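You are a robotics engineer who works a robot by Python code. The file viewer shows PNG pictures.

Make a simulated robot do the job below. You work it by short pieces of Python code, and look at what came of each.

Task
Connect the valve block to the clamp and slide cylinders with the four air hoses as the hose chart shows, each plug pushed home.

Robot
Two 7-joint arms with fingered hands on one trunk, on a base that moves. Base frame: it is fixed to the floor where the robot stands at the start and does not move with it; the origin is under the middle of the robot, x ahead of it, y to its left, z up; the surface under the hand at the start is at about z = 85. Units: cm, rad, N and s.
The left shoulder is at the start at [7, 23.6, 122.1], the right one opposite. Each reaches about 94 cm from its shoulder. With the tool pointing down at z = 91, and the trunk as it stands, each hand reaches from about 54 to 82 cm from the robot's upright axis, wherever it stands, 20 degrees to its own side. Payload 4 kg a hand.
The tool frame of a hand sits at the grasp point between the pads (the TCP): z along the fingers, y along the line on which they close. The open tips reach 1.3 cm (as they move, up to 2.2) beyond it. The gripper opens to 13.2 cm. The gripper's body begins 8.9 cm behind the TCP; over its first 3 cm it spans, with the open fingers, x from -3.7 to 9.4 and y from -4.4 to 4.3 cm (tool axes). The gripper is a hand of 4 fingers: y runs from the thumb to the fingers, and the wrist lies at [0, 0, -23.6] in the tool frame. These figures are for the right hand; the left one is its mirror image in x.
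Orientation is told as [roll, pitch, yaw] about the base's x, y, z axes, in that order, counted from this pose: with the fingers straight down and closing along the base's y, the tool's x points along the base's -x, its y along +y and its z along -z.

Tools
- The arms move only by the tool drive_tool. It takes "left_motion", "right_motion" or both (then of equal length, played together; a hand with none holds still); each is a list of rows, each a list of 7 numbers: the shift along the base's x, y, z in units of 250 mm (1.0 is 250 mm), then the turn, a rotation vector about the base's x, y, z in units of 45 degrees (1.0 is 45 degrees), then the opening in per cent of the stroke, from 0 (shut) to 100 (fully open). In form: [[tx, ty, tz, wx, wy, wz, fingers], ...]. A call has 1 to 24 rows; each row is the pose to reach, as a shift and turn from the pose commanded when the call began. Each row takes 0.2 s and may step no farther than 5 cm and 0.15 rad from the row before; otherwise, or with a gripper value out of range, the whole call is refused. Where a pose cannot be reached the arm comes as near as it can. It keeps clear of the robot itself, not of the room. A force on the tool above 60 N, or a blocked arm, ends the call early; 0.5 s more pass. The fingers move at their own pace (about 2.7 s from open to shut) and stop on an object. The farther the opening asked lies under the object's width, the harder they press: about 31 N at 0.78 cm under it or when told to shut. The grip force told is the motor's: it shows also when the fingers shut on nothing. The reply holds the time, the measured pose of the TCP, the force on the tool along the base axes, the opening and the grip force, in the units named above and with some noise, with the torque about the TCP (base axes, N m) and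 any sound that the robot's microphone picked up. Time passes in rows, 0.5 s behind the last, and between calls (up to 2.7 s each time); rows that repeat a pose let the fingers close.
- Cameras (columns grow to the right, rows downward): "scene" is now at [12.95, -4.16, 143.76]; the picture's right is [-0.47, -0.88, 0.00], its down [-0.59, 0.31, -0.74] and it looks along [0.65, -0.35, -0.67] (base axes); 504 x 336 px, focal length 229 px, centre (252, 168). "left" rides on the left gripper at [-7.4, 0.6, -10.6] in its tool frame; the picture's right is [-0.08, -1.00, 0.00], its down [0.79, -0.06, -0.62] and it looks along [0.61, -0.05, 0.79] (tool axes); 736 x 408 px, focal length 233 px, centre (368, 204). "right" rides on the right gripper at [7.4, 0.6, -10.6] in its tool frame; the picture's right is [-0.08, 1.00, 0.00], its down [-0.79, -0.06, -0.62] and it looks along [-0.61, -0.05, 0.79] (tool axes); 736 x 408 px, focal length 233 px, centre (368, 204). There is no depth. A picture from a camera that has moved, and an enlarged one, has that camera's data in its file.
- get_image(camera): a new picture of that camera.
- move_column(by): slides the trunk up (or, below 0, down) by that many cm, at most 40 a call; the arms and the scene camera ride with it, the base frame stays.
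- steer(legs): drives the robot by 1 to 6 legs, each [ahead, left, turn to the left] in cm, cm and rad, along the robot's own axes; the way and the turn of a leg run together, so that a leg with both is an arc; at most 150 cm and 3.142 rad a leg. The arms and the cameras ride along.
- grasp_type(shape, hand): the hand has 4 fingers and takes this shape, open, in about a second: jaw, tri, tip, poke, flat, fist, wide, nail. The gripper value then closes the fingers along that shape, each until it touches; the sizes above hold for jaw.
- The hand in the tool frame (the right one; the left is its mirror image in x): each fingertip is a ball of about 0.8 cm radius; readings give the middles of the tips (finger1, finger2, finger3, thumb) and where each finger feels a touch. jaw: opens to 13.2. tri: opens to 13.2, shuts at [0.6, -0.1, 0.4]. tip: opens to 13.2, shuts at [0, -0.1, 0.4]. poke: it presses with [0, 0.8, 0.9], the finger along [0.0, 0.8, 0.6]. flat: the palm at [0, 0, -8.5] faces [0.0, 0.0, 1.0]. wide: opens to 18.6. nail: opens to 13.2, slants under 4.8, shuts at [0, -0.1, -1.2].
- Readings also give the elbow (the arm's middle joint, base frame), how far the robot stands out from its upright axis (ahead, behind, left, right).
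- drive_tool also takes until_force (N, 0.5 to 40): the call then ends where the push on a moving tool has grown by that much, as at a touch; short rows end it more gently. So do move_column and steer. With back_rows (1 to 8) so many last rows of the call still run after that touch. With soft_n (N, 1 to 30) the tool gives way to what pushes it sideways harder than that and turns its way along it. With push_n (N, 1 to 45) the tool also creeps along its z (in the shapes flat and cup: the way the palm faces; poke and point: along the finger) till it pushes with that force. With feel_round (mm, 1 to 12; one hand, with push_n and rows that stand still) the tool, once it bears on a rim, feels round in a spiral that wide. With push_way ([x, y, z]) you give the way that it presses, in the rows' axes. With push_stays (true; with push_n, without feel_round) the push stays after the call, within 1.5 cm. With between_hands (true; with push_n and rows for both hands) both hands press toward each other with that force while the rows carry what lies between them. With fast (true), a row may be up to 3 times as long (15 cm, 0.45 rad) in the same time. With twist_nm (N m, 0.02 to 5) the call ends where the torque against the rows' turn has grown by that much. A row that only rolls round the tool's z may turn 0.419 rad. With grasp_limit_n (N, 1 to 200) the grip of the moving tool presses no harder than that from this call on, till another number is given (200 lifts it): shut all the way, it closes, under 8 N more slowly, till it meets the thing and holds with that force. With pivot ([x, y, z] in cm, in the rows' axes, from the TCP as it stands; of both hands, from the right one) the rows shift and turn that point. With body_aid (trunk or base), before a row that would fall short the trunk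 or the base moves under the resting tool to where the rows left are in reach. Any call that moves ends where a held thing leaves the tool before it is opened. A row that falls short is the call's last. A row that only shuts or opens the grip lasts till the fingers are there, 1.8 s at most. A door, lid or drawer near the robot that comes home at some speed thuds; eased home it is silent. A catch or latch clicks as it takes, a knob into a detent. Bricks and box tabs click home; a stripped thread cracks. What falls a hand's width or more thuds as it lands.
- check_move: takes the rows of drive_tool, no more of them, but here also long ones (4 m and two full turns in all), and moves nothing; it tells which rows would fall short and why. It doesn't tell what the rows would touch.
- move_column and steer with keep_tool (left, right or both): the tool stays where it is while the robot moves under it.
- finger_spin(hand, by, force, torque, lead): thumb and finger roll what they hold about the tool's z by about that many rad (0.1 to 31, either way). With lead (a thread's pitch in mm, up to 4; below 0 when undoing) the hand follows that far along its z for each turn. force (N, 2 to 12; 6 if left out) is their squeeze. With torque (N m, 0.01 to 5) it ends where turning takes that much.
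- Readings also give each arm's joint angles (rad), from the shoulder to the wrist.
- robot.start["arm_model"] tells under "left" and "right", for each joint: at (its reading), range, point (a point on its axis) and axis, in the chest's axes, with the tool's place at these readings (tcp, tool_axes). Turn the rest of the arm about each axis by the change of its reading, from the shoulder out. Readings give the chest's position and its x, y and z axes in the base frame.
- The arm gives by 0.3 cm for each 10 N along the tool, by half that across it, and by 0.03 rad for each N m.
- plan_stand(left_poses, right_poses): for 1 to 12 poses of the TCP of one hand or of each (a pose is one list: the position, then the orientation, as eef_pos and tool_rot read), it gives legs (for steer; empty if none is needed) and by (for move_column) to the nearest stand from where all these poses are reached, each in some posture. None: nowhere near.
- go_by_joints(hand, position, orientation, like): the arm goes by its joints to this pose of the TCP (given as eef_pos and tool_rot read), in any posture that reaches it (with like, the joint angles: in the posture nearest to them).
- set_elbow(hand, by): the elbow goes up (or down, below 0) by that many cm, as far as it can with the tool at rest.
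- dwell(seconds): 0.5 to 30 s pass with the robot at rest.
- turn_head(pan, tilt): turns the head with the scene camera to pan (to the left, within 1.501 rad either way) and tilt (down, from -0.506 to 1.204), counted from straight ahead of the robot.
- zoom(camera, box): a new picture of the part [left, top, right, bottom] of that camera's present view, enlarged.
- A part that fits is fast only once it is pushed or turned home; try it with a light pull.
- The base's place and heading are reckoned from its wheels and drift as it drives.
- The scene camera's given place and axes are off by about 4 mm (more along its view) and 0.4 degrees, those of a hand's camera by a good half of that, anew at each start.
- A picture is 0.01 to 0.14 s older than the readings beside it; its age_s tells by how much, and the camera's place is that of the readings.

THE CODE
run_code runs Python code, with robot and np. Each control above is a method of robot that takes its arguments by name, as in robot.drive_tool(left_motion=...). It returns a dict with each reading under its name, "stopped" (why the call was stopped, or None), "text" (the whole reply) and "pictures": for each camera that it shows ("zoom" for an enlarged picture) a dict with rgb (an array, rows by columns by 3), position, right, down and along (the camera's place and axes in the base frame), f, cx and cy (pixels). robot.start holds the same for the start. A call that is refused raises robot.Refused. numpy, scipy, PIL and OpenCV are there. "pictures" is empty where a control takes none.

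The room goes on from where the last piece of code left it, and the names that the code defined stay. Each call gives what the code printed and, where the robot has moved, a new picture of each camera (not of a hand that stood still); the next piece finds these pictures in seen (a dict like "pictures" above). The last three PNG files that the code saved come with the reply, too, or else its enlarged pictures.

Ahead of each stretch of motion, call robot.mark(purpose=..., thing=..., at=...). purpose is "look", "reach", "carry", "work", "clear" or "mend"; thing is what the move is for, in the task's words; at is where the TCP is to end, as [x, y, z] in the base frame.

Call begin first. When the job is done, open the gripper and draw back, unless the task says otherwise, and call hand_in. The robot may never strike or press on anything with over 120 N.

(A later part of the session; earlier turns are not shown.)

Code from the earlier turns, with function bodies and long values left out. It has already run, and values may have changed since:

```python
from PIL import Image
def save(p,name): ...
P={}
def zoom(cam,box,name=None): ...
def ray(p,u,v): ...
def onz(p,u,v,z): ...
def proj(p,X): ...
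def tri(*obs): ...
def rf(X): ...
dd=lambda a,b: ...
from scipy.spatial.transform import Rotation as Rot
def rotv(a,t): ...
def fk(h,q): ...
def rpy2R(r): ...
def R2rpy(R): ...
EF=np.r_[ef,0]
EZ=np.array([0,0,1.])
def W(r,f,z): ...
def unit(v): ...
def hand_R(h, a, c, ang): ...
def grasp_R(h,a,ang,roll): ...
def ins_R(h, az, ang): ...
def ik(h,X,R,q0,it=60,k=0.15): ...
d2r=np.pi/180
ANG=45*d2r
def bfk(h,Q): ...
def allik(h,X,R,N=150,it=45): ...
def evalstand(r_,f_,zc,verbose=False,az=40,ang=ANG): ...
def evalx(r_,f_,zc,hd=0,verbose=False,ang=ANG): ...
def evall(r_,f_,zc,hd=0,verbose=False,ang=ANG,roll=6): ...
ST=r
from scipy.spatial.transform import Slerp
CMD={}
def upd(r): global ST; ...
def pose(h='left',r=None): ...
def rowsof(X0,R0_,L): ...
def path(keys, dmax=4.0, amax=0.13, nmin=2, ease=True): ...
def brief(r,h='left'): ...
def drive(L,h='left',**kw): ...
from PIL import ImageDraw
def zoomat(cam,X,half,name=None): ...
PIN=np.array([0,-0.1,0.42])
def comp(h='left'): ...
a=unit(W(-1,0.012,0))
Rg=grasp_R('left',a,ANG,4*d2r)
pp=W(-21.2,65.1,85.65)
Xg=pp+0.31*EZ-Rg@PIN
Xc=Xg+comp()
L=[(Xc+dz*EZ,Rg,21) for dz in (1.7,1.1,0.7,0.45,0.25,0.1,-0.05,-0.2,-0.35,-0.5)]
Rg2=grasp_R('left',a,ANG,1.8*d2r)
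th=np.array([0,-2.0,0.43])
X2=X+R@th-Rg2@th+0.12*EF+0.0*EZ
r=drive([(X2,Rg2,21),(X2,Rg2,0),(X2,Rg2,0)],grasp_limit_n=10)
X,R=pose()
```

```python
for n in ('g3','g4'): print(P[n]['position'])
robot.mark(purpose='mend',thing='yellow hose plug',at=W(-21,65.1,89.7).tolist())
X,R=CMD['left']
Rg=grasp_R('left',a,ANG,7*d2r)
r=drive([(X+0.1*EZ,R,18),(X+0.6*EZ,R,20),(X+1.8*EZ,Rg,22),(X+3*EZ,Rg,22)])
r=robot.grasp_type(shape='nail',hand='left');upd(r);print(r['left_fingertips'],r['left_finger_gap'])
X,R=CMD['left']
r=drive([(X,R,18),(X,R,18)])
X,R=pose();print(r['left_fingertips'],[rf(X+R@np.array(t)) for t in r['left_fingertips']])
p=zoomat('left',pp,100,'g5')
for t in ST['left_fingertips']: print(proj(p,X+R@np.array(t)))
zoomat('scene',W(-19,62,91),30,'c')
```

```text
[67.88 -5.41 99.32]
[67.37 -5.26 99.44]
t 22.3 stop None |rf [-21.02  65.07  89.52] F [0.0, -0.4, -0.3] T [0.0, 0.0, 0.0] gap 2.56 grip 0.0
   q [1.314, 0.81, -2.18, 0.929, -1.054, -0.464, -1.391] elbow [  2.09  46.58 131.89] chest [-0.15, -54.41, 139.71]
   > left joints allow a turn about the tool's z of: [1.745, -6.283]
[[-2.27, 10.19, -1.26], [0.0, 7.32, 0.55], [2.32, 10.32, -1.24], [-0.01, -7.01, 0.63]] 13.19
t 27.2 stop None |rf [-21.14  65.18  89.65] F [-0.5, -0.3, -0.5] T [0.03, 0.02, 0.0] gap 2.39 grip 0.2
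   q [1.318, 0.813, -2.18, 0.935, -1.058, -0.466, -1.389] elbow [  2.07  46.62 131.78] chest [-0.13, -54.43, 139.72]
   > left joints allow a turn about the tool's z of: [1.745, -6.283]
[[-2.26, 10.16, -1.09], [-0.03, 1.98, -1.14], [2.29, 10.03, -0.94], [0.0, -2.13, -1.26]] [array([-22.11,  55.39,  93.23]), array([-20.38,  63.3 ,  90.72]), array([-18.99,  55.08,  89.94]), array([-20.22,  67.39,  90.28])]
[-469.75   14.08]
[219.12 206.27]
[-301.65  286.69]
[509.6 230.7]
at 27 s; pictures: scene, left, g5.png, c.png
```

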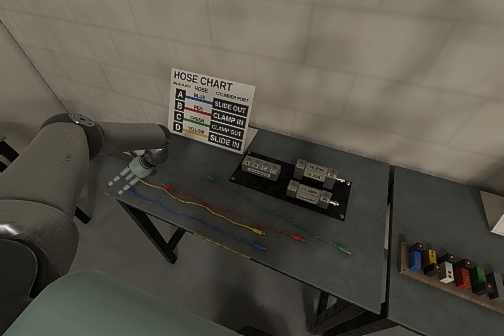

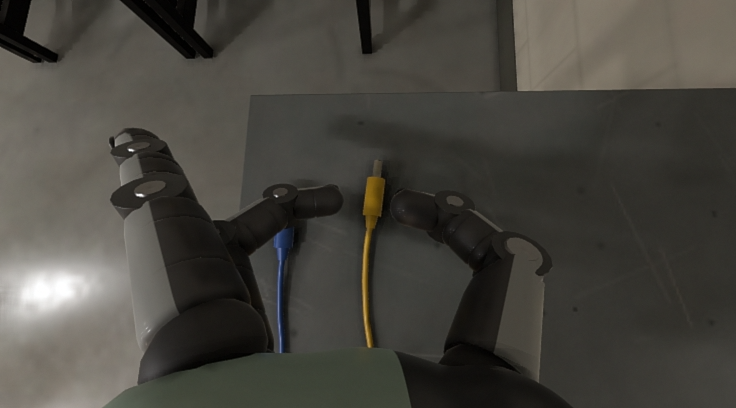

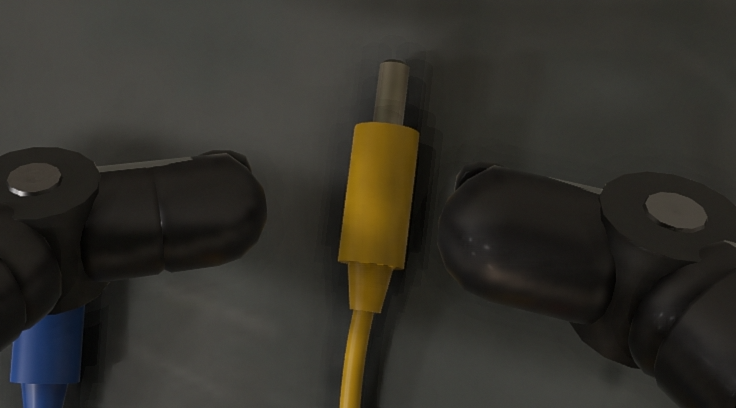

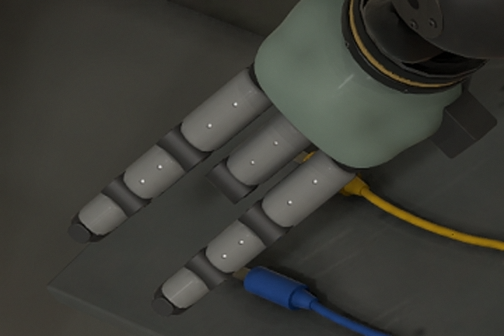

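```python
p=P['g5'];q=[onz(p,u,v,85.65) for u,v in ((394,63),(386.5,129),(371,265),(365,311))];print([rf(k) for k in q])
a=unit(q[0]-q[3]);print(rf(a))
PIN=np.array([0,-0.08,-1.2])
pp=q[1]-1.45*a+0.1*EF
Rg=grasp_R('left',a,ANG,8.5*d2r)
robot.mark(purpose='reach',thing='yellow hose plug',at=(pp+0.55*EZ-Rg@PIN).tolist())
Xg=pp+0.55*EZ-Rg@PIN;Xc=Xg+comp()
print(pose()[0]-Xg)
L=[(Xc+dz*EZ,Rg,18) for dz in (3.2,1.8,0.8,0.4)]
r=drive(L)
X,R=CMD['left']
r=drive([(X,R,18)]*5,push_n=4,push_way=[0,0,-1])
X,R=pose();print(X-Xg,r['left_fingertips'],[rf(X+R@np.array(t)) for t in r['left_fingertips']])
p=zoomat('left',pp,70,'g6')
```

```text
[array([-24.09,  65.51,  85.65]), array([-22.73,  65.41,  85.65]), array([-19.99,  65.2 ,  85.65]), array([-19.09,  65.12,  85.65])]
[-1.    0.08  0.  ]
[-0.43 -0.91  4.28]
t 28.3 stop None |rf [-22.21  65.15  85.8 ] F [-0.1, -0.6, 0.7] T [0.0, 0.0, 0.01] gap 2.39 grip 0.1
   q [1.197, 0.759, -2.149, 0.785, -0.942, -0.449, -1.51] elbow [  3.47  46.67 128.36] chest [-0.11, -54.45, 139.67]
   > left joints allow a turn about the tool's z of: [1.745, -6.283]
t 29.5 stop None |rf [-22.08  65.24  85.45] F [1.0, 0.4, 3.8] T [-0.03, -0.08, 0.01] gap 2.4 grip 0.1
   q [1.183, 0.749, -2.147, 0.766, -0.932, -0.443, -1.511] elbow [  4.06  46.65 127.73] chest [-0.17, -54.57, 139.77]
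   > left_touch: [-, -, -, [0.63, -2.29, -0.35]]
   > left joints allow a turn about the tool's z of: [1.745, -6.283]
[-0.04 -0.05  0.08] [[-2.26, 10.16, -1.09], [-0.03, 1.98, -1.14], [2.29, 10.03, -0.94], [0.04, -2.17, -1.3]] [array([-23.62,  55.61,  89.25]), array([-21.43,  63.34,  86.55]), array([-20.56,  55.03,  85.93]), array([-20.96,  67.44,  86.02])]
at 30 s; pictures: scene, left, g6.png
```

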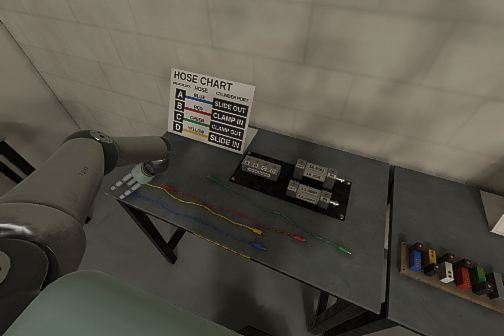

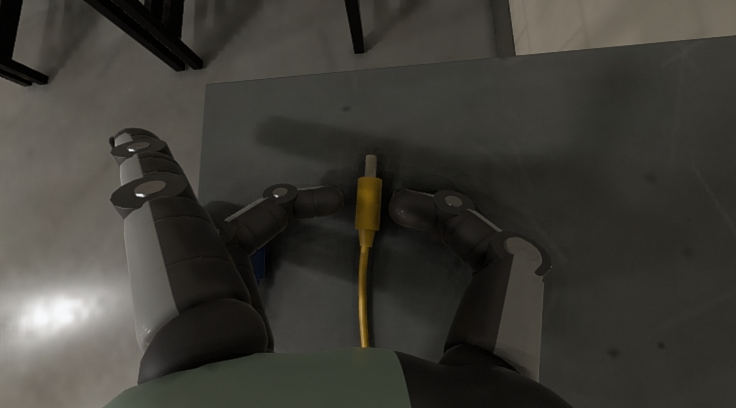

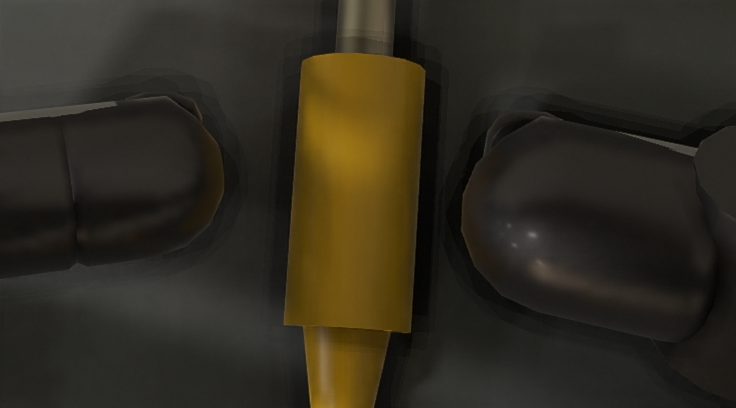

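```python
X,R=CMD['left']
Rg2=grasp_R('left',a,ANG,6.5*d2r)
th=np.array([0,-2.1,-1.3])
X2=X+R@th-Rg2@th+0.06*EF
robot.mark(purpose='reach',thing='yellow hose plug',at=X2.tolist())
r=drive([(X2,Rg2,18),(X2,Rg2,0),(X2,Rg2,0),(X2,Rg2,0)],grasp_limit_n=5,push_n=4,push_way=[0,0,-1])
X,R=pose();print(r['left_fingertips'],[rf(X+R@np.array(t)) for t in r['left_fingertips']])
p=zoomat('left',pp,70,'g7')
```

```text
t 31.6 stop None |rf [-22.01  65.13  85.42] F [0.1, 0.0, 3.8] T [0.1, 0.34, 0.09] gap 0.73 grip 4.5
   q [1.19, 0.768, -2.147, 0.799, -0.915, -0.45, -1.504] elbow [  3.42  46.58 128.21] chest [-0.19, -54.59, 139.77]
   > left_touch: [-, [-0.04, 0.34, -0.82], [2.78, 9.89, -0.45], [0.24, -0.86, -0.88]]
   > left joints allow a turn about the tool's z of: [1.745, -6.283]
[[-2.33, 9.13, -0.31], [0.02, 0.96, -1.12], [2.3, 9.92, -0.88], [0.05, -1.5, -1.28]] [array([-24.13,  56.44,  88.42]), array([-21.27,  64.21,  86.32]), array([-20.54,  55.02,  85.68]), array([-20.95,  66.65,  86.1 ])]
at 32 s; pictures: scene, left, g7.png
```

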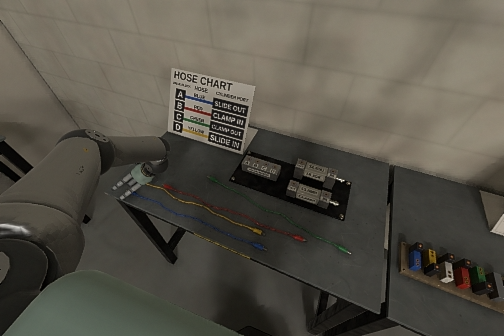

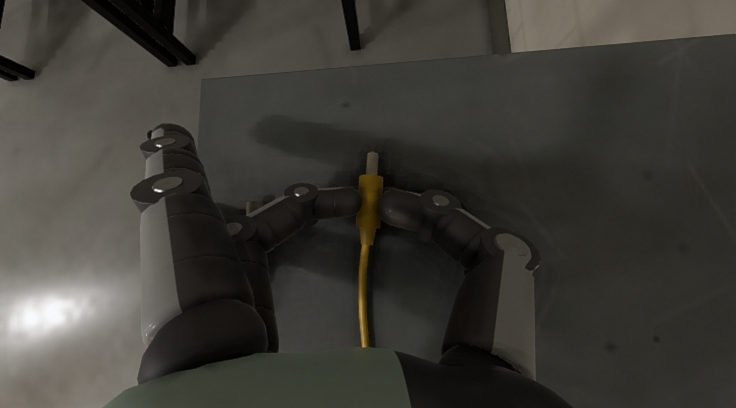

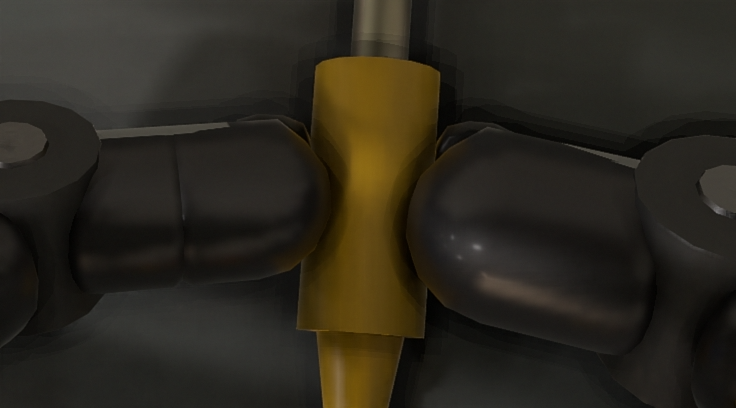

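```python
X,R=CMD['left']
robot.mark(purpose='carry',thing='yellow hose plug',at=W(29.8,89.7,97).tolist())
r=drive([(X+dz*EZ,R,0) for dz in (0.6,1.4,2.2,3.2,4.2)])
X,R=pose();print(r['left_fingertips'])
p=zoomat('left',X+R@PIN,80,'g8')
zoomat('scene',X+R@PIN,30,'c')
```

```text
t 33.1 stop None |rf [-22.09  65.18  89.37] F [0.5, -0.1, 0.7] T [0.02, 0.05, 0.03] gap 0.7 grip 3.2
   q [1.304, 0.866, -2.145, 0.97, -0.988, -0.518, -1.487] elbow [  0.91  45.34 131.73] chest [-0.14, -54.52, 139.76]
   > left_touch: [-, [0.1, 0.31, -0.8], -, [0.27, -0.76, -0.97]]
   > left joints allow a turn about the tool's z of: [1.745, -6.283]
[[-2.32, 9.4, -0.54], [0.02, 0.96, -1.12], [2.24, 8.85, -0.23], [0.05, -1.5, -1.28]]
at 33 s; pictures: scene, left, g8.png, c.png
```

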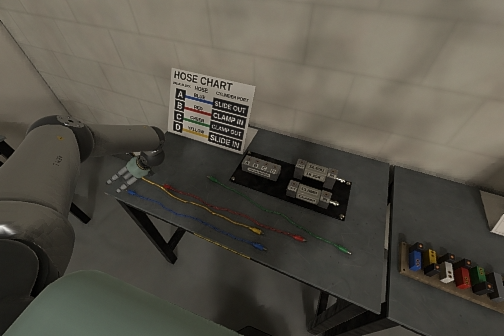

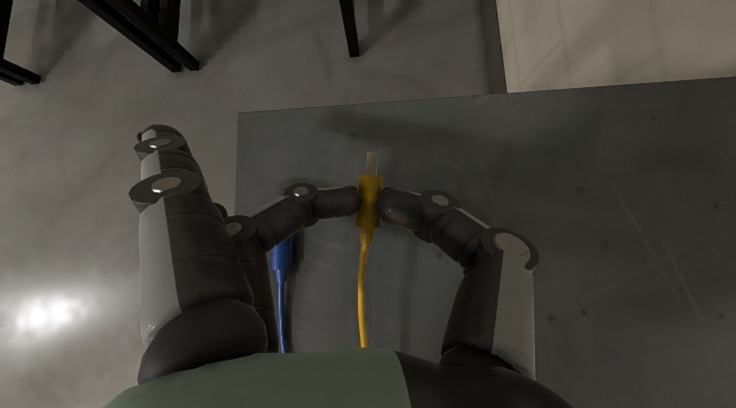

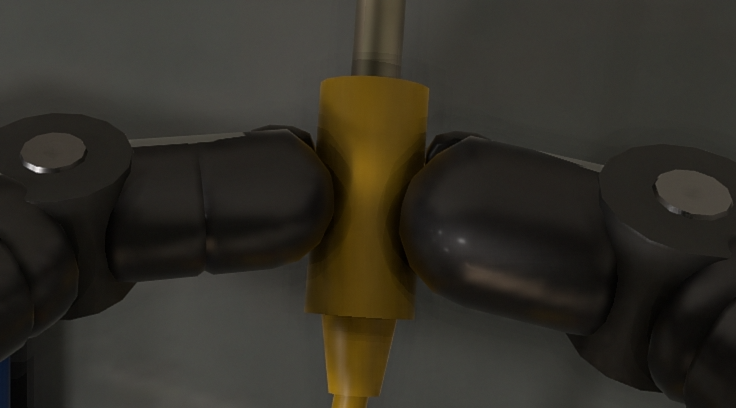

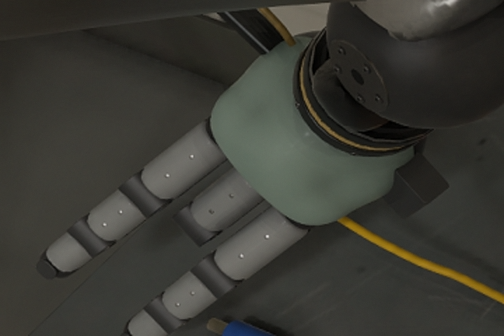

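```python
from scipy.optimize import least_squares
from scipy.ndimage import map_coordinates,gaussian_filter,gaussian_filter1d
PR,PL,SL,SR=0.655,2.72,1.35,0.29
CH=dict(y=(1,0,-1),r=(1,-1,0),g=(-1,1,0),b=(-1,0,1))
def projN(p,X):
    d=np.asarray(X,float)-np.array(p['position']);a=d@np.array(p['along'])
    return np.stack([p['cx']+p['f']*(d@np.array(p['right']))/a,p['cy']+p['f']*(d@np.array(p['down']))/a],-1)
def outline(p,F,a):
    # F: centre of the body's front face, a: axis toward the tip. Returns 3D points of the outline and a tag
    C=np.array(p['position']);w=C-F;w=w-a*(w@a);dist=np.linalg.norm(w);w/=dist;s=np.cross(a,w)
    th0=np.arccos(PR/dist);pts=[];tag=[]
    for sg in (1,-1):
        for t in np.linspace(0.12,PL-0.12,24):
            pts.append(F-a*t+PR*(w*np.cos(th0)+sg*s*np.sin(th0)));tag.append(0 if sg>0 else 1)
    near=(C-F)@a<0
    for t in np.linspace(-1.05,1.05,17):
        pts.append(F+PR*((1 if near else -1)*w*np.cos(t)+s*np.sin(t)));tag.append(2)
    B=F-a*PL;near=(C-B)@a>0
    for t in np.linspace(-1.1,1.1,17):
        pts.append(B+PR*((1 if near else -1)*w*np.cos(t)+s*np.sin(t)));tag.append(3)
    return np.array(pts),np.array(tag)
def fitplug(p,F,a,col,occ=(),name=None,useback=True,wins=(25,12,6,4),fixz=None):
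    img=gaussian_filter(p['rgb'].astype(float)@np.array(CH[col],float),1.0);F=np.array(F,float);a=unit(a)
    for win in wins:
        X,tag=outline(p,F,a);uv=projN(p,X);n=np.zeros_like(uv);c=projN(p,F-a*PL/2)
        for k in range(4):
            i=tag==k;g=np.gradient(uv[i],axis=0);m=np.c_[g[:,1],-g[:,0]];m/=np.linalg.norm(m,axis=1)[:,None]
            n[i]=m*np.sign(((uv[i]-c)*m).sum(1))[:,None]
        ts=np.arange(-win,win+.01,.25);S_=uv[:,None]+n[:,None]*ts[None,:,None]
        v=map_coordinates(img,[S_[...,1]-.5,S_[...,0]-.5],order=1,mode='nearest');g=-gaussian_filter1d(v,3,axis=1,order=1)*4
        j=g.argmax(1);E=uv+n*ts[j][:,None];ok=g.max(1)>1.5
        H,Wd=img.shape;ok&=(E[:,0]>2)&(E[:,0]<Wd-2)&(E[:,1]>2)&(E[:,1]<H-2)
        for Xo,ro in occ:
            d=(Xo-np.array(p['position']))@np.array(p['along']);ok&=np.linalg.norm(uv-projN(p,Xo),axis=1)>ro*p['f']/d
        bk=np.where(tag==3)[0];ok[bk[2:-2]]=False
        if not useback: ok[bk]=False
        e1=unit(np.cross(a,p['along']));e2=np.cross(a,e1)
        def mk(x): return F+x[:3],unit(a+x[3]*e1+x[4]*e2)
        def res(x):
            Fx,ax=mk(x);rr=((projN(p,outline(p,Fx,ax)[0])-E)*n).sum(1)[ok]
            if fixz is not None: rr=np.r_[rr,(Fx[2]-fixz)*100,ax[2]*300]
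            return np.r_[rr,x[:3]*.3,x[3:]*1.]
        s=least_squares(res,np.zeros(5),loss='soft_l1',f_scale=0.6);F,a=mk(s.x)
    if name:
        im=Image.fromarray(p['rgb']).convert('RGB');d=ImageDraw.Draw(im)
        for q in projN(p,outline(p,F,a)[0]): d.point([q[0]-.5,q[1]-.5],fill=(255,255,255))
        for q in E[ok]: d.ellipse([q[0]-1.5,q[1]-1.5,q[0]+.5,q[1]+.5],fill=(255,0,255))
        e1=unit(np.cross(a,p['along']));e2=np.cross(a,e1)
        for t in np.linspace(0,6.28,40): q=projN(p,F+a*SL+SR*(e1*np.cos(t)+e2*np.sin(t)));d.point([q[0],q[1]],fill=(0,255,255))
        im.save(name+'.png')
    return F,a,float(np.sqrt(np.mean(s.fun[:-5]**2))),np.bincount(tag[ok],minlength=4)
def campose(p,h='left'):
    # tool pose that belongs to this picture
    Rc=np.c_[p['right'],p['down'],p['along']];R=Rc@CAMR[h].T
    return np.array(p['position'])-R@CAMP[h],R
CAMR={};CAMP={}
for h in ('left','right'):
    p0=robot.start['pictures'][h];X0,R0_=pose(h,robot.start)
    CAMR[h]=R0_.T@np.c_[p0['right'],p0['down'],p0['along']];CAMP[h]=R0_.T@(np.array(p0['position'])-X0)
print(CAMP)
HELD=dict(F=np.array([-0.65,-0.2,0.3]),a=unit([-1,0,1]))
def held(col,name='h',p=None,tips=None,**kw):
    if p is None:
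        X,R=pose();p=zoomat('left',X+R@(HELD['F']-HELD['a']*0.6),85);P['last']=p
    X,R=campose(p);tips=tips or ST['left_fingertips']
    occ=[(X+R@np.array(tips[1]),1.05),(X+R@np.array(tips[3]),1.15)]
    F,a,e,n=fitplug(p,X+R@HELD['F'],R@HELD['a'],col,occ,name,**kw)
    HELD['F']=R.T@(F-X);HELD['a']=R.T@a;a_=HELD['a']
    mid=(np.array(tips[1])+np.array(tips[3]))/2;d=mid-HELD['F']
    print('F',HELD['F'],'pitch %.1f side %.1f'%(np.degrees(np.arctan2(-a_[0],a_[2])),np.degrees(np.arcsin(a_[1]))),'rms %.2f'%e,n,'pinch behind front %.2f off axis %.2f'%(-d@a_,np.linalg.norm(d-a_*(d@a_))))
for n in ('g6','g7','g8'): held('y','h_'+n,P[n])
```

```text
{'left': array([ -7.42,   0.6 , -10.69]), 'right': array([  7.26,   0.58, -10.55])}
F [-0.53 -0.05  0.3 ] pitch 44.4 side -0.6 rms 0.30 [ 9  5 17  4] pinch behind front 1.46 off axis 0.68
F [-0.68 -0.1   0.3 ] pitch 44.7 side -0.8 rms 0.30 [ 8  5 17  4] pinch behind front 1.57 off axis 0.58
F [-0.69 -0.08  0.32] pitch 46.8 side -0.8 rms 0.50 [ 9  4 17  4] pinch behind front 1.57 off axis 0.65
at 33 s; pictures: h_g6.png, h_g7.png, h_g8.png
```

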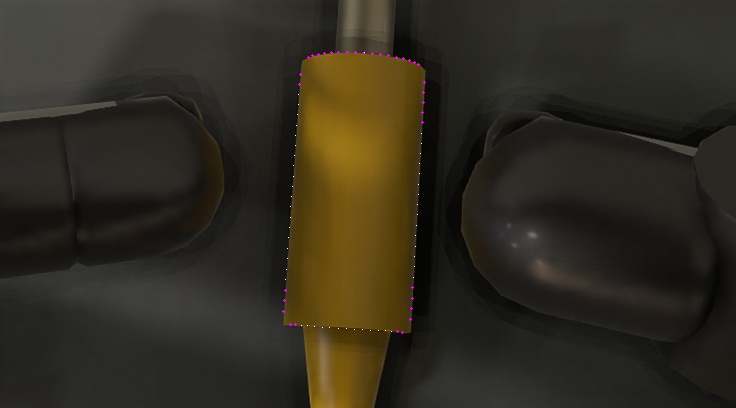

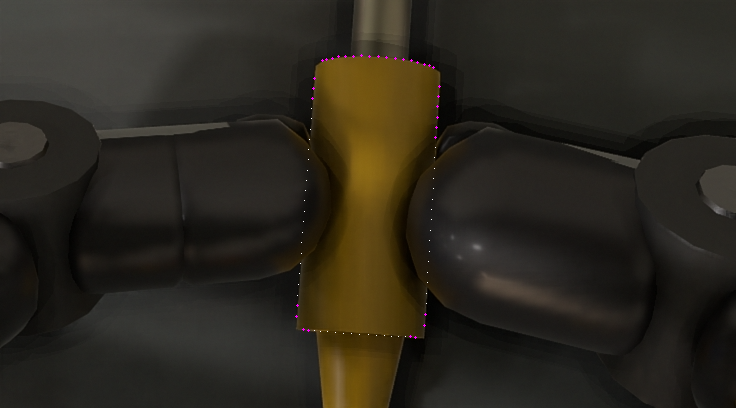

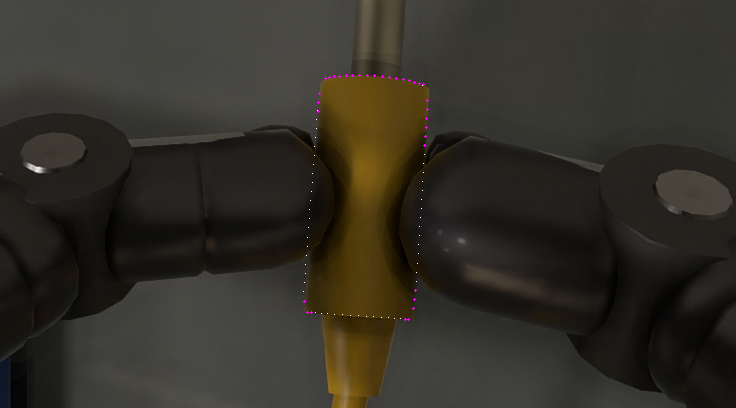

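```python
CAMP['left']=np.array([-7.41,0.6,-10.64])
X,R=CMD['left']
r=drive([(X+dz*EZ,R,0) for dz in (0.3,0.8,1.3)],grasp_limit_n=9)
print(r['left_fingertips']);held('y')
```

```text
t 34.2 stop None |rf [-22.07  65.19  90.77] F [0.0, -0.8, -0.7] T [0.03, 0.01, -0.02] gap 0.58 grip 4.0
   q [1.339, 0.892, -2.142, 1.018, -1.018, -0.536, -1.485] elbow [  0.44  44.42 132.63] chest [-0.13, -54.52, 139.76]
   > left_touch: [-, [0.05, 0.45, -0.68], -, [0.18, -0.72, -0.79]]
   > left joints allow a turn about the tool's z of: [1.745, -6.283]
[[-2.32, 9.4, -0.54], [0.1, 1.03, -1.03], [2.33, 8.64, -0.17], [0.0, -1.46, -1.23]]
F [-0.68 -0.09  0.41] pitch 47.0 side -1.0 rms 0.44 [ 8  5 17  4] pinch behind front 1.58 off axis 0.65
at 34 s; pictures: scene, left, h.png
```

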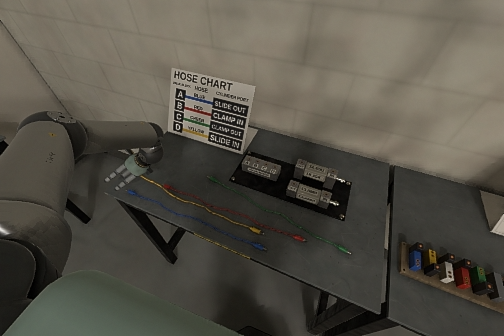

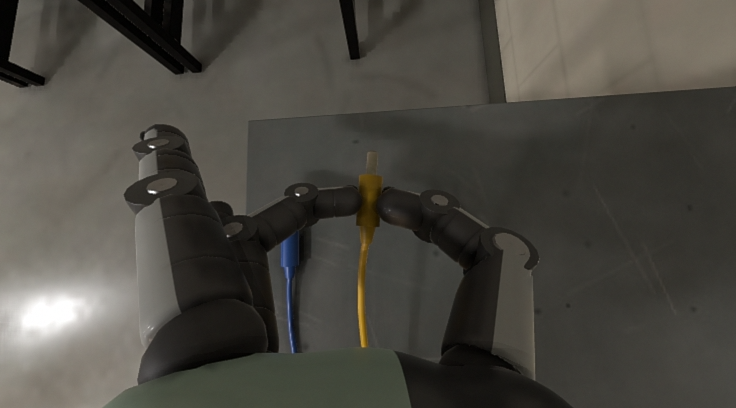

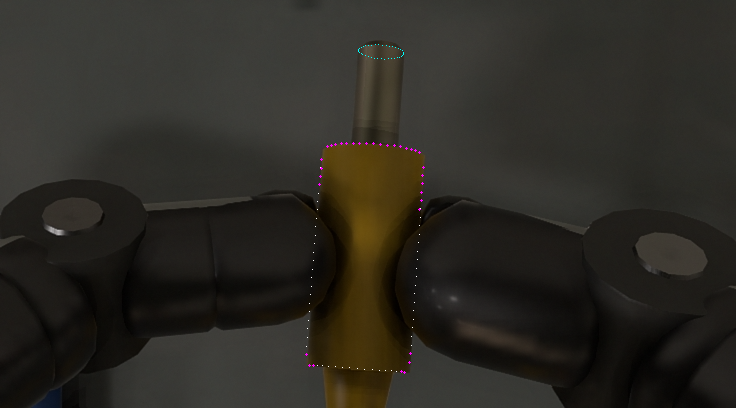

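```python
def align(u,v):
    c=np.cross(u,v);s=np.linalg.norm(c)
    return np.eye(3) if s<1e-9 else rotv(c,np.arctan2(s,u@v))
def upright(az):
    R=ins_R('left',az*d2r,ANG);return align(R@HELD['a'],-EZ)@R
def tip_tool(): return HELD['F']+SL*HELD['a']
def tcp_for(tip,R): return tip-R@tip_tool()
PORT=dict(D=W(30.2,90.0,91.5))
Ri=upright(40);Xi=tcp_for(PORT['D']+4*EZ,Ri)
X,R=CMD['left'];sl_=Slerp([0,1],Rot.from_matrix([R,Ri]));Rm=lambda t:sl_(t).as_matrix()
keys=[(X,R,0),(W(-17,66,99),Rm(.08),0),(W(-3,70,107),Rm(.35),0),(W(16,80,107),Rm(.75),0),(Xi+W(-1.5,-1.5,4),Rm(.98),0),(Xi,Ri,0)]
L=path(keys,3.2,0.11);print(len(L))
print(robot.check_move(left_motion=rowsof(X,R,L))['text'])
robot.mark(purpose='carry',thing='yellow hose plug to valve port D',at=tcp_for(PORT['D']-SL*EZ,Ri).tolist())
r=drive(L);print(r['left_fingertips']);held('y')
zoomat('left',PORT['D'],85,'i1')
zoomat('scene',PORT['D'],42,'i1s')
```

```text
23
every row is in reach
left fingertips at the last pose, as now bent (base frame): [[64.2, -61.4, 96.2], [72.6, -59.6, 98.1], [66.1, -64.4, 99.3], [74.9, -58.7, 98.2]]
t 39.7 stop None |rf [30.62 90.11 97.57] F [0.2, 0.6, -0.6] T [0.01, -0.02, 0.01] gap 0.57 grip 4.1
   q [1.237, 0.684, -1.656, 1.18, -0.464, 0.244, -0.403] elbow [  5.89  49.36 130.31] chest [-0.08, -54.66, 139.93]
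   > left_touch: [-, [0.09, 0.34, -0.66], -, [0.07, -0.83, -0.57]]
   > left joints allow a turn about the tool's z of: [3.142, -5.411]
[[-2.33, 9.06, -0.3], [0.1, 1.03, -1.03], [2.26, 8.46, 0.03], [-0.02, -1.53, -1.25]]
F [-0.65 -0.11  0.46] pitch 50.5 side -2.4 rms 0.81 [ 7  5 17  4] pinch behind front 1.54 off axis 0.83
at 40 s; pictures: scene, left, h.png, i1.png, i1s.png
```

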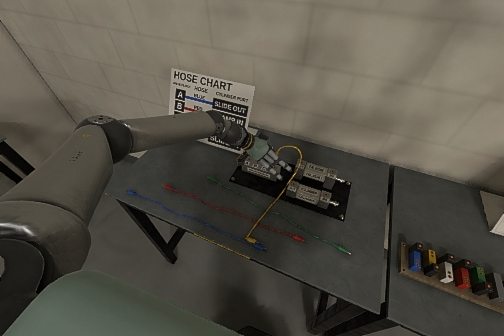

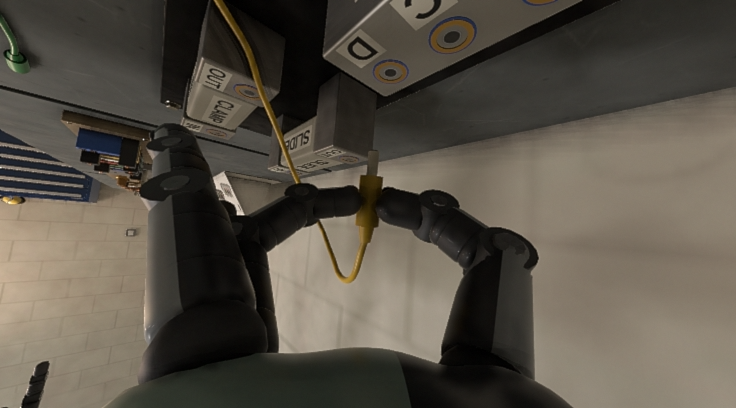

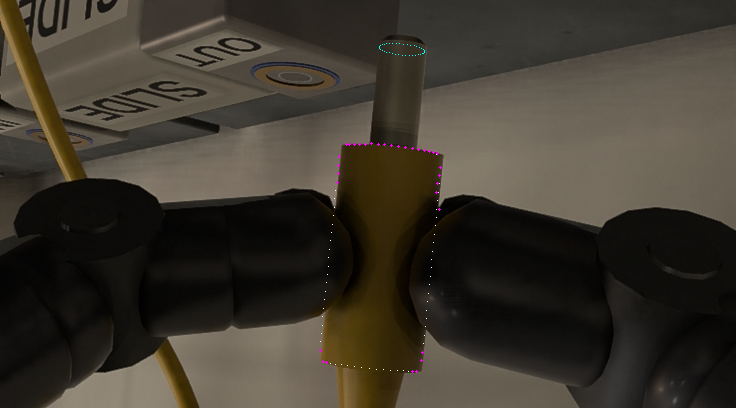

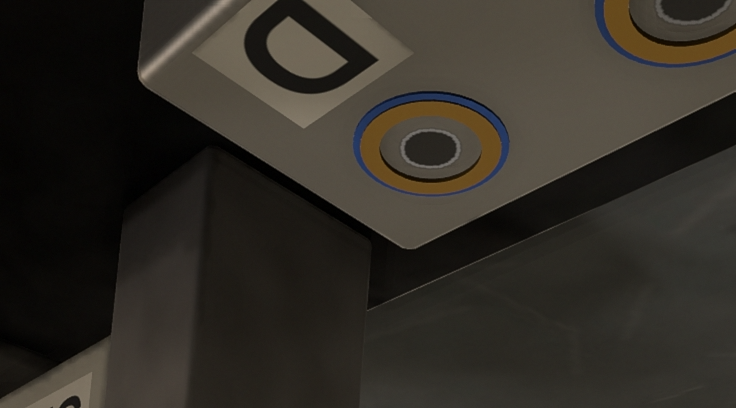

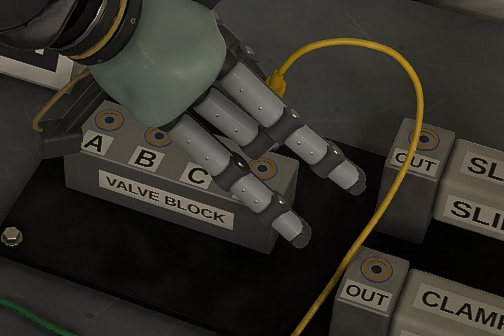

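```python
p=P['i1']
for z in (91.3,91.5,91.7): print(z,rf(onz(p,430.5,148,z)),np.linalg.norm(onz(p,353,146,z)-onz(p,509,142,z)))
p=P['last'];print('SO',rf(onz(p,294,77,94.5)),np.linalg.norm(onz(p,250,75,94.5)-onz(p,339,79,94.5)))
X,R=pose()
p=zoom('left',[305,140,435,250]);print(p['f'],p['rgb'].shape)
held('y','h',p)
print('tip',rf(X+R@tip_tool()))
zoom('scene',[225,205,325,272],'b')
zoomat('right',W(30,90,95),50,'c')
```

```text
91.3 [29.04 89.89 91.3 ] 1.894793553957882
91.5 [28.84 89.68 91.5 ] 1.848181166406651
91.7 [28.64 89.48 91.7 ] 1.8015687788554078
SO [34.89 92.12 94.5 ] 1.5977880642611597
864.3 (408, 736, 3)
F [-0.63 -0.12  0.48] pitch 50.2 side -2.2 rms 0.97 [ 7  5 17  4] pinch behind front 1.55 off axis 0.83
tip [30.41 90.1  95.43]
at 40 s; pictures: h.png, b.png, c.png
```

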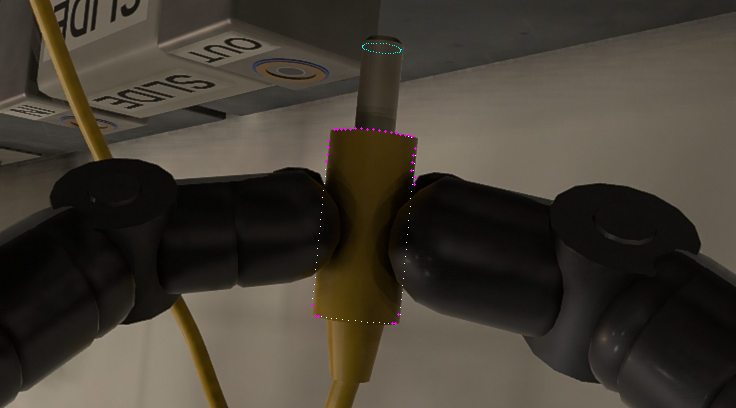

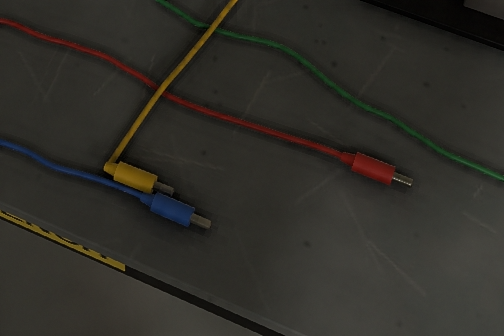

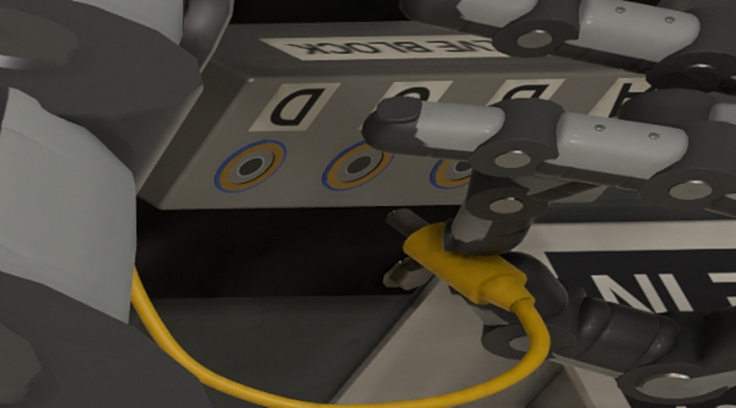

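```python
c=P['c'];P['i1r']=c;pl=P['last']
def show(n,*o):
    X,e=tri(*o);print(n,rf(X),np.round(e,2));return X
Dl=(P['i1'],430.5,148);Dr=(c,251,166);Ds=(P['i1s'],263,168)
show('D l+r',Dl,Dr);show('D l+s',Dl,Ds);show('D r+s',Dr,Ds)
show('tip l+r',(pl,402,42),(c,394,217))
show('cone l+r',(p,349,381),(c,524,304))
show('SO l+s',(pl,294,77),(P['i1s'],424,139))
print('tip from fit',rf(X+R@tip_tool()),proj(c,X+R@tip_tool()),proj(c,X+R@(HELD['F']-HELD['a']*(PL+.92))))
for t in ST['left_fingertips']: print(proj(c,X+R@np.array(t)),proj(P['i1s'],X+R@np.array(t)))
print(rf(np.array(P['i1']['position'])))
```

```text
D l+r [29.7  90.72 90.69] [0.14 0.14]
D l+s [30.5  91.53 89.88] [0.11 0.11]
D r+s [30.87 90.26 91.67] [0.09 0.09]
tip l+r [29.79 89.98 95.57] [0.18 0.18]
cone l+r [ 30.28  90.26 100.51] [0.17 0.17]
SO l+s [40.07 96.12 92.67] [0.02 0.02]
tip from fit [30.41 90.1  95.43] [366.04 213.  ] [502.69 296.84]
[426.2   -9.54] [287.2 232.5]
[468.67 226.1 ] [261.72 110.32]
[385.97 120.45] [341.9  178.67]
[484.82 274.83] [244.44  82.92]
[21.01 81.45 99.43]
at 40 s; pictures: none, as the robot has not moved
```

```python
p=zoom('left',[360,0,500,90],'i2')
im=Image.fromarray(P['last']['rgb']).crop((300,20,480,200)).resize((720,720),Image.BICUBIC);im.save('b.png')
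q=Image.fromarray(zoom('left',[310,145,433,255])['rgb']);q.save('c.png')
```

```text
at 40 s; pictures: i2.png, b.png, c.png
```

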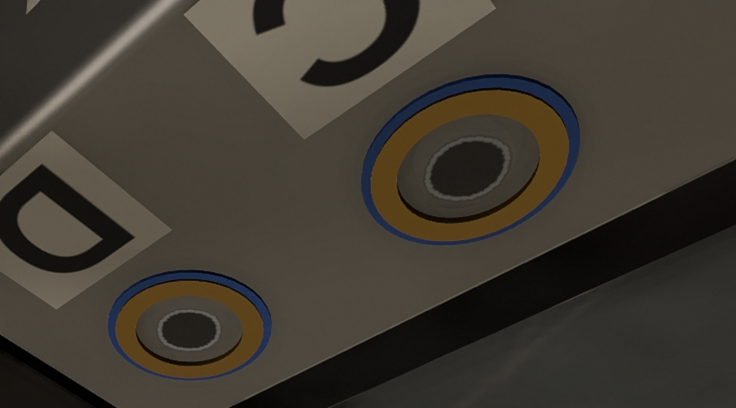

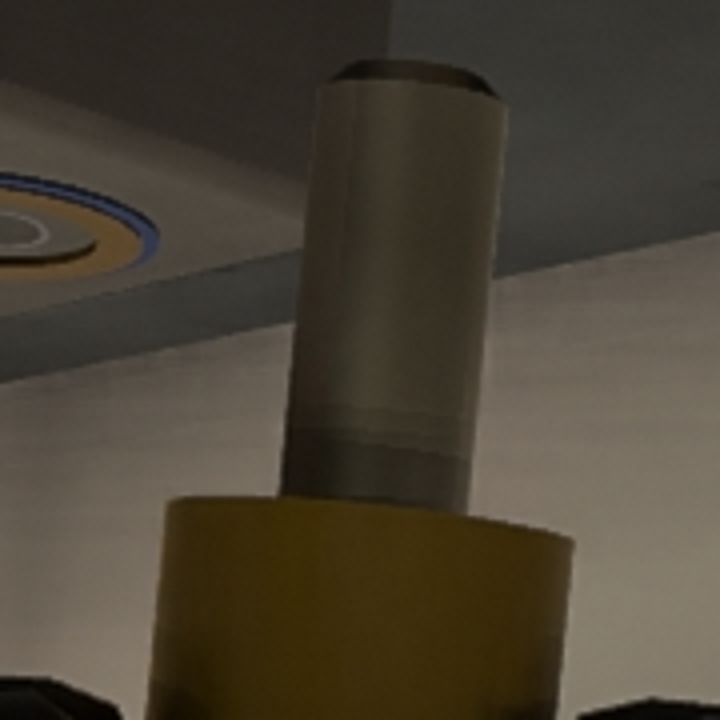

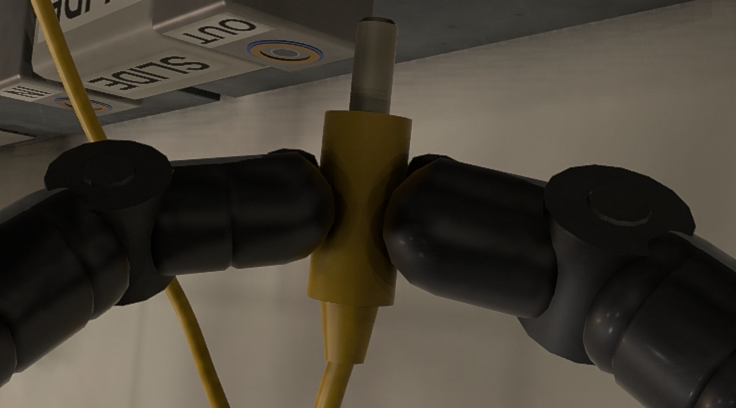

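```python
p=P['i2']
for z in (90.6,90.8,91.0,91.2,91.5):
    d_,c_=onz(p,189.5,330,z),onz(p,467,169,z);print(z,rf(d_),rf(c_),np.linalg.norm(d_-c_),'ring',np.linalg.norm(onz(p,108,326,z)-onz(p,272,322,z)),'hole',np.linalg.norm(onz(p,161,330,z)-onz(p,218,330,z)))
X,R=pose()
for q in ('last',):
    pl=P[q]
    w=np.linalg.norm(np.array([300+167/4,20+500/4])-np.array([300+574/4,20+540/4]));print('front width px',w,'depth',1.31*pl['f']/w,'fit depth',(X+R@HELD['F']-np.array(pl['position']))@np.array(pl['along']))
for n,(u1,v1,u2,v2) in dict(g6=(302,60,425,70),g7=(316,65,440,73)).items():
    pl=P[n];w=np.hypot(u2-u1,v2-v1);print(n,1.31*pl['f']/w)
```

```text
90.6 [29.73 90.63 90.6 ] [25.99 90.56 90.6 ] 3.7446785422326254 ring 2.060381728874633 hole 0.7214730592535125
90.8 [29.53 90.42 90.8 ] [25.87 90.36 90.8 ] 3.6598613612081032 ring 2.0137139660462284 hole 0.7051316536079075
91.0 [29.34 90.21 91.  ] [25.76 90.15 91.  ] 3.575044180183574 ring 1.9670462032178078 hole 0.6887902479622969
91.2 [29.14 90.01 91.2 ] [25.65 89.94 91.2 ] 3.490226999159056 ring 1.9203784403893869 hole 0.6724488423166989
91.5 [28.84 89.69 91.5 ] [25.48 89.64 91.5 ] 3.3630012276222745 ring 1.8503767961467679 hole 0.6479367338482814
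front width px 102.24021958114136 depth 12.925715588386328 fit depth 13.042212731985188
g6 13.003842208137618
g7 12.9146825771543
at 40 s; pictures: none, as the robot has not moved
```

```python
SL,SR=1.40,0.31
def setpitch(pitch,side):
    F0=HELD['F']-HELD['a']*1.0
    s=np.sin(side*d2r);c_=np.cos(side*d2r);HELD['a']=np.array([-np.sin(pitch*d2r)*c_,s,np.cos(pitch*d2r)*c_]);HELD['F']=F0+HELD['a']*1.0
setpitch(51.3,-2.2)
PORT['D']=W(29.5,90.38,90.85)
Ri=upright(40);Xi=tcp_for(PORT['D']+1.3*EZ,Ri)+comp()
L=path([(*CMD['left'],0),(Xi,Ri,0)],1.3,0.05)
r=drive(L);print(r['left_fingertips']);held('y')
X,R=pose();print('tip',rf(X+R@tip_tool()))
zoomat('left',PORT['D']+EZ,70,'i3')
zoomat('right',PORT['D']+2*EZ,45,'i3r')
```

```text
t 40.9 stop None |rf [29.3  90.46 94.04] F [-0.2, -0.5, -0.4] T [-0.01, -0.01, 0.02] gap 0.57 grip 4.2
   q [1.138, 0.658, -1.632, 1.052, -0.349, 0.354, -0.45] elbow [  6.67  48.98 127.58] chest [-0.08, -54.64, 139.93]
   > left_touch: [-, [0.09, 0.37, -0.61], -, [0.08, -0.73, -0.65]]
   > left joints allow a turn about the tool's z of: [3.142, -5.76]
[[-2.35, 9.25, -0.28], [0.1, 1.03, -1.03], [2.26, 8.46, 0.03], [-0.02, -1.53, -1.25]]
F [-0.53 -0.11  0.56] pitch 45.7 side -2.3 rms 1.11 [ 4  5 17  4] pinch behind front 1.59 off axis 0.84
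tip [29.43 90.68 91.88]
at 41 s; pictures: scene, left, h.png, i3.png, i3r.png
```

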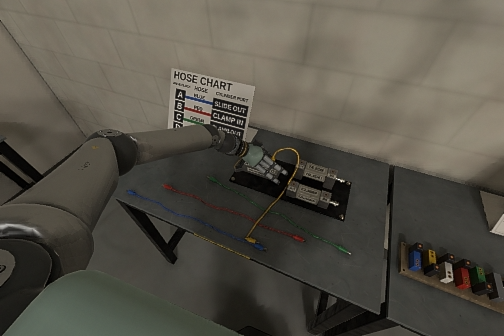

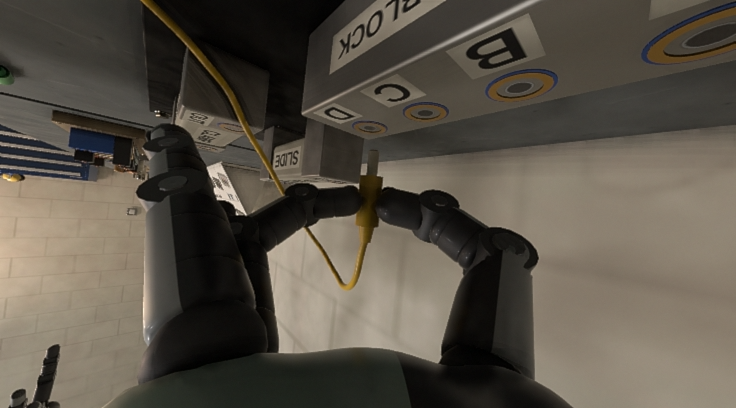

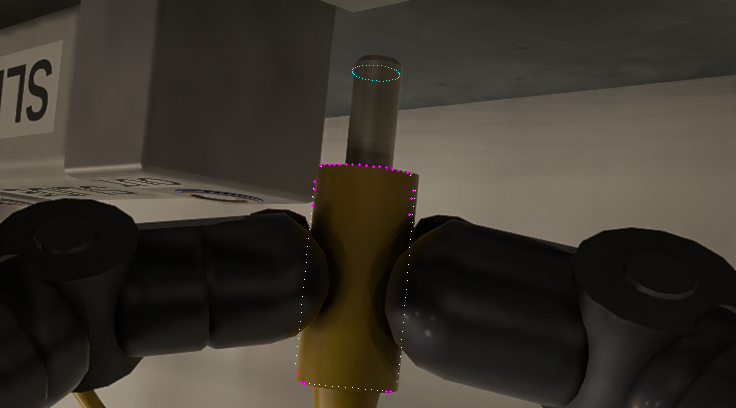

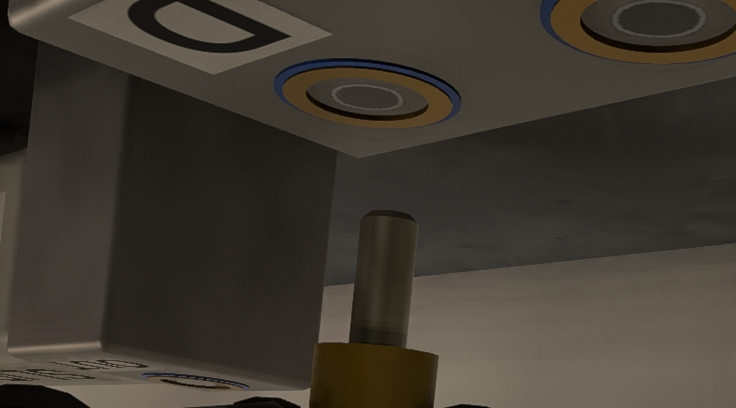

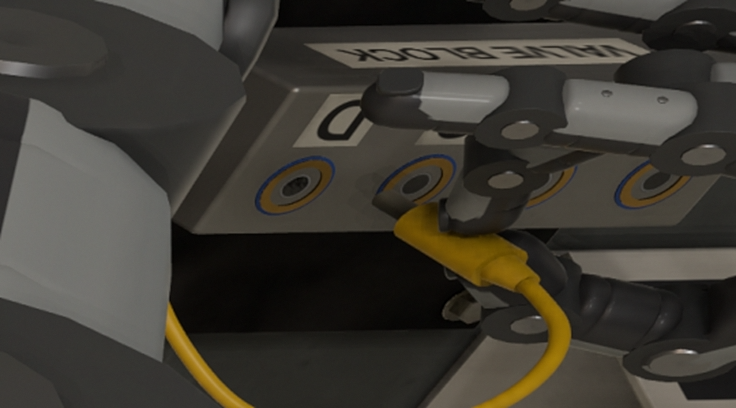

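```python
l,c=P['i3'],P['i3r']
Dx=show('D l+r',(l,367,97),(c,296,185));Tx=show('tip l+r',(l,389,215),(c,381,202))
show('D l+l',(l,367,97),(P['i2'],189.5,330));show('C l+l',(l,659,19),(P['i2'],467,169))
show('C l+r',(l,659,19),(c,417,183))
print('tip-D',rf(Tx-Dx))
print('ring depth',2.0*l['f']/np.hypot(462-274,100-86),(Dx-np.array(l['position']))@np.array(l['along']))
print('stem depth',(Tx-np.array(l['position']))@np.array(l['along']), 'body',1.31*l['f']/np.hypot(438-314,354-344))
Image.fromarray(c['rgb']).crop((240,130,580,330)).resize((1360,800),Image.BICUBIC).save('b.png')
zoom('left',[330,50,736,170],'c')
```

```text
D l+r [29.79 90.66 90.72] [0.2 0.2]
tip l+r [28.82 90.32 92.31] [0.3 0.3]
D l+l [29.72 90.51 90.64] [0.08 0.08]
C l+l [26.01 90.47 90.63] [0.07 0.07]
C l+r [26.02 90.59 90.75] [0.21 0.21]
tip-D [-0.97 -0.33  1.58]
ring depth 12.9959302750563 13.517530340831657
stem depth 12.562390749159356 body 12.899652877461762
at 41 s; pictures: b.png, c.png
```

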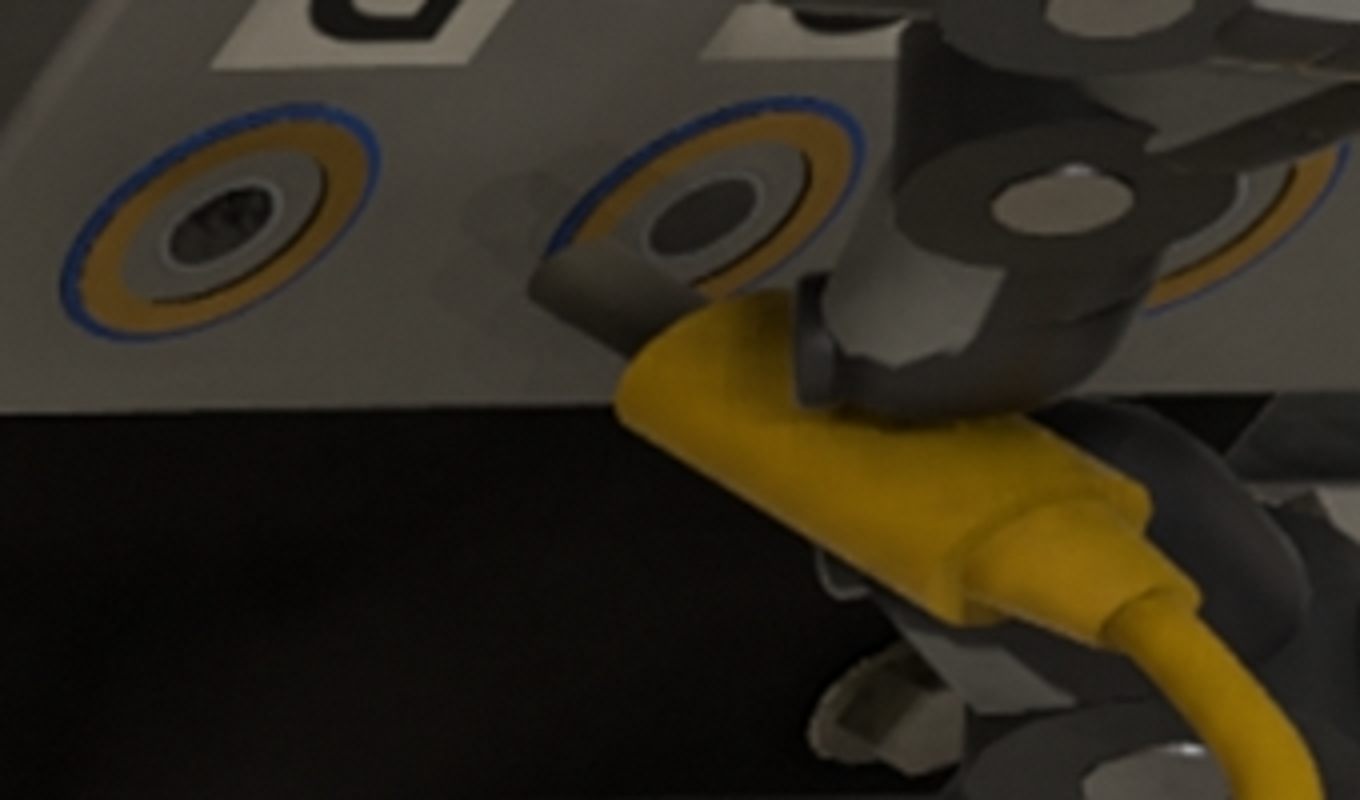

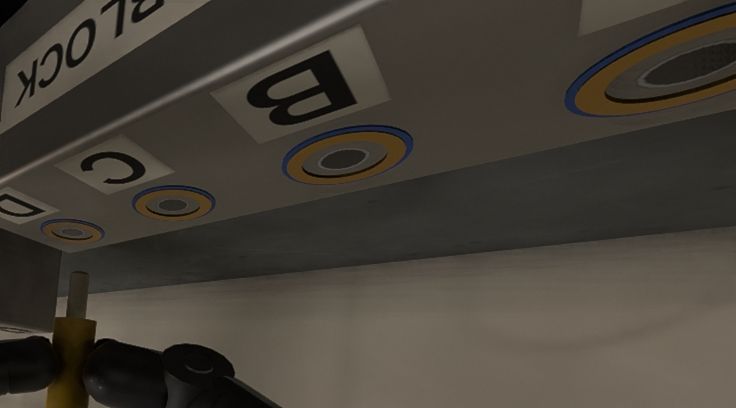

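```python
def shifted(p,X,u,v):
    q=dict(p);e=np.array([u,v])-proj(p,X);q['cx']=p['cx']+e[0];q['cy']=p['cy']+e[1];return q
def onray(p,u,v,q,u2,v2):
    o,d=ray(p,u,v);s=least_squares(lambda t:proj(q,o+d*t[0])-[u2,v2],[13.]);return o+d*s.x[0],s.fun
D0=W(29.74,90.55,90.66)
o,d=ray(l,367,97);D1=o+d*((D0-o)@d);print(rf(D1))
c2=shifted(c,D1,295.2,186.5);print(c2['cx']-c['cx'],c2['cy']-c['cy'])
pl=P['last']
T,e=onray(l,389,218,c2,383,196.8);print('tip',rf(T),e)
F_,e=onray(l,376,349,c2,415.8,219);print('front',rf(F_),e)
B_,e=onray(pl,348,387,c2,503.5,270);print('back',rf(B_),e,np.linalg.norm(B_-F_),np.linalg.norm(T-F_))
X,R=pose();ax=unit(T-B_);at=R.T@ax;print('axis',rf(ax),'pitch',np.degrees(np.arctan2(-at[0],at[2])),np.degrees(np.arcsin(at[1])),'tip tool',R.T@(T-X),'F tool',R.T@(F_-X),'fit',HELD)
print('front depth',(F_-np.array(l['position']))@np.array(l['along']),rf(np.array(l['position'])))
```

```text
[29.79 90.47 90.61]
0.9820265781513626 14.17016738462803
tip [28.75 89.99 92.17] [-0.25 -0.71]
front [28.85 90.09 93.48] [0.06 0.14]
back [28.82 90.1  96.16] [-3.6  -6.42] 2.6825535579939332 1.3106512981456795
axis [-0.02 -0.03 -1.  ] pitch 53.22011866047449 -1.803840949798888 tip tool [-1.91 -0.08  0.6 ] F tool [-0.8  -0.03 -0.11] fit {'F': array([-0.53, -0.11,  0.56]), 'a': array([-0.71, -0.04,  0.7 ])}
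front depth 12.400757617868576 [19.88 81.55 95.16]
at 41 s; pictures: none, as the robot has not moved
```

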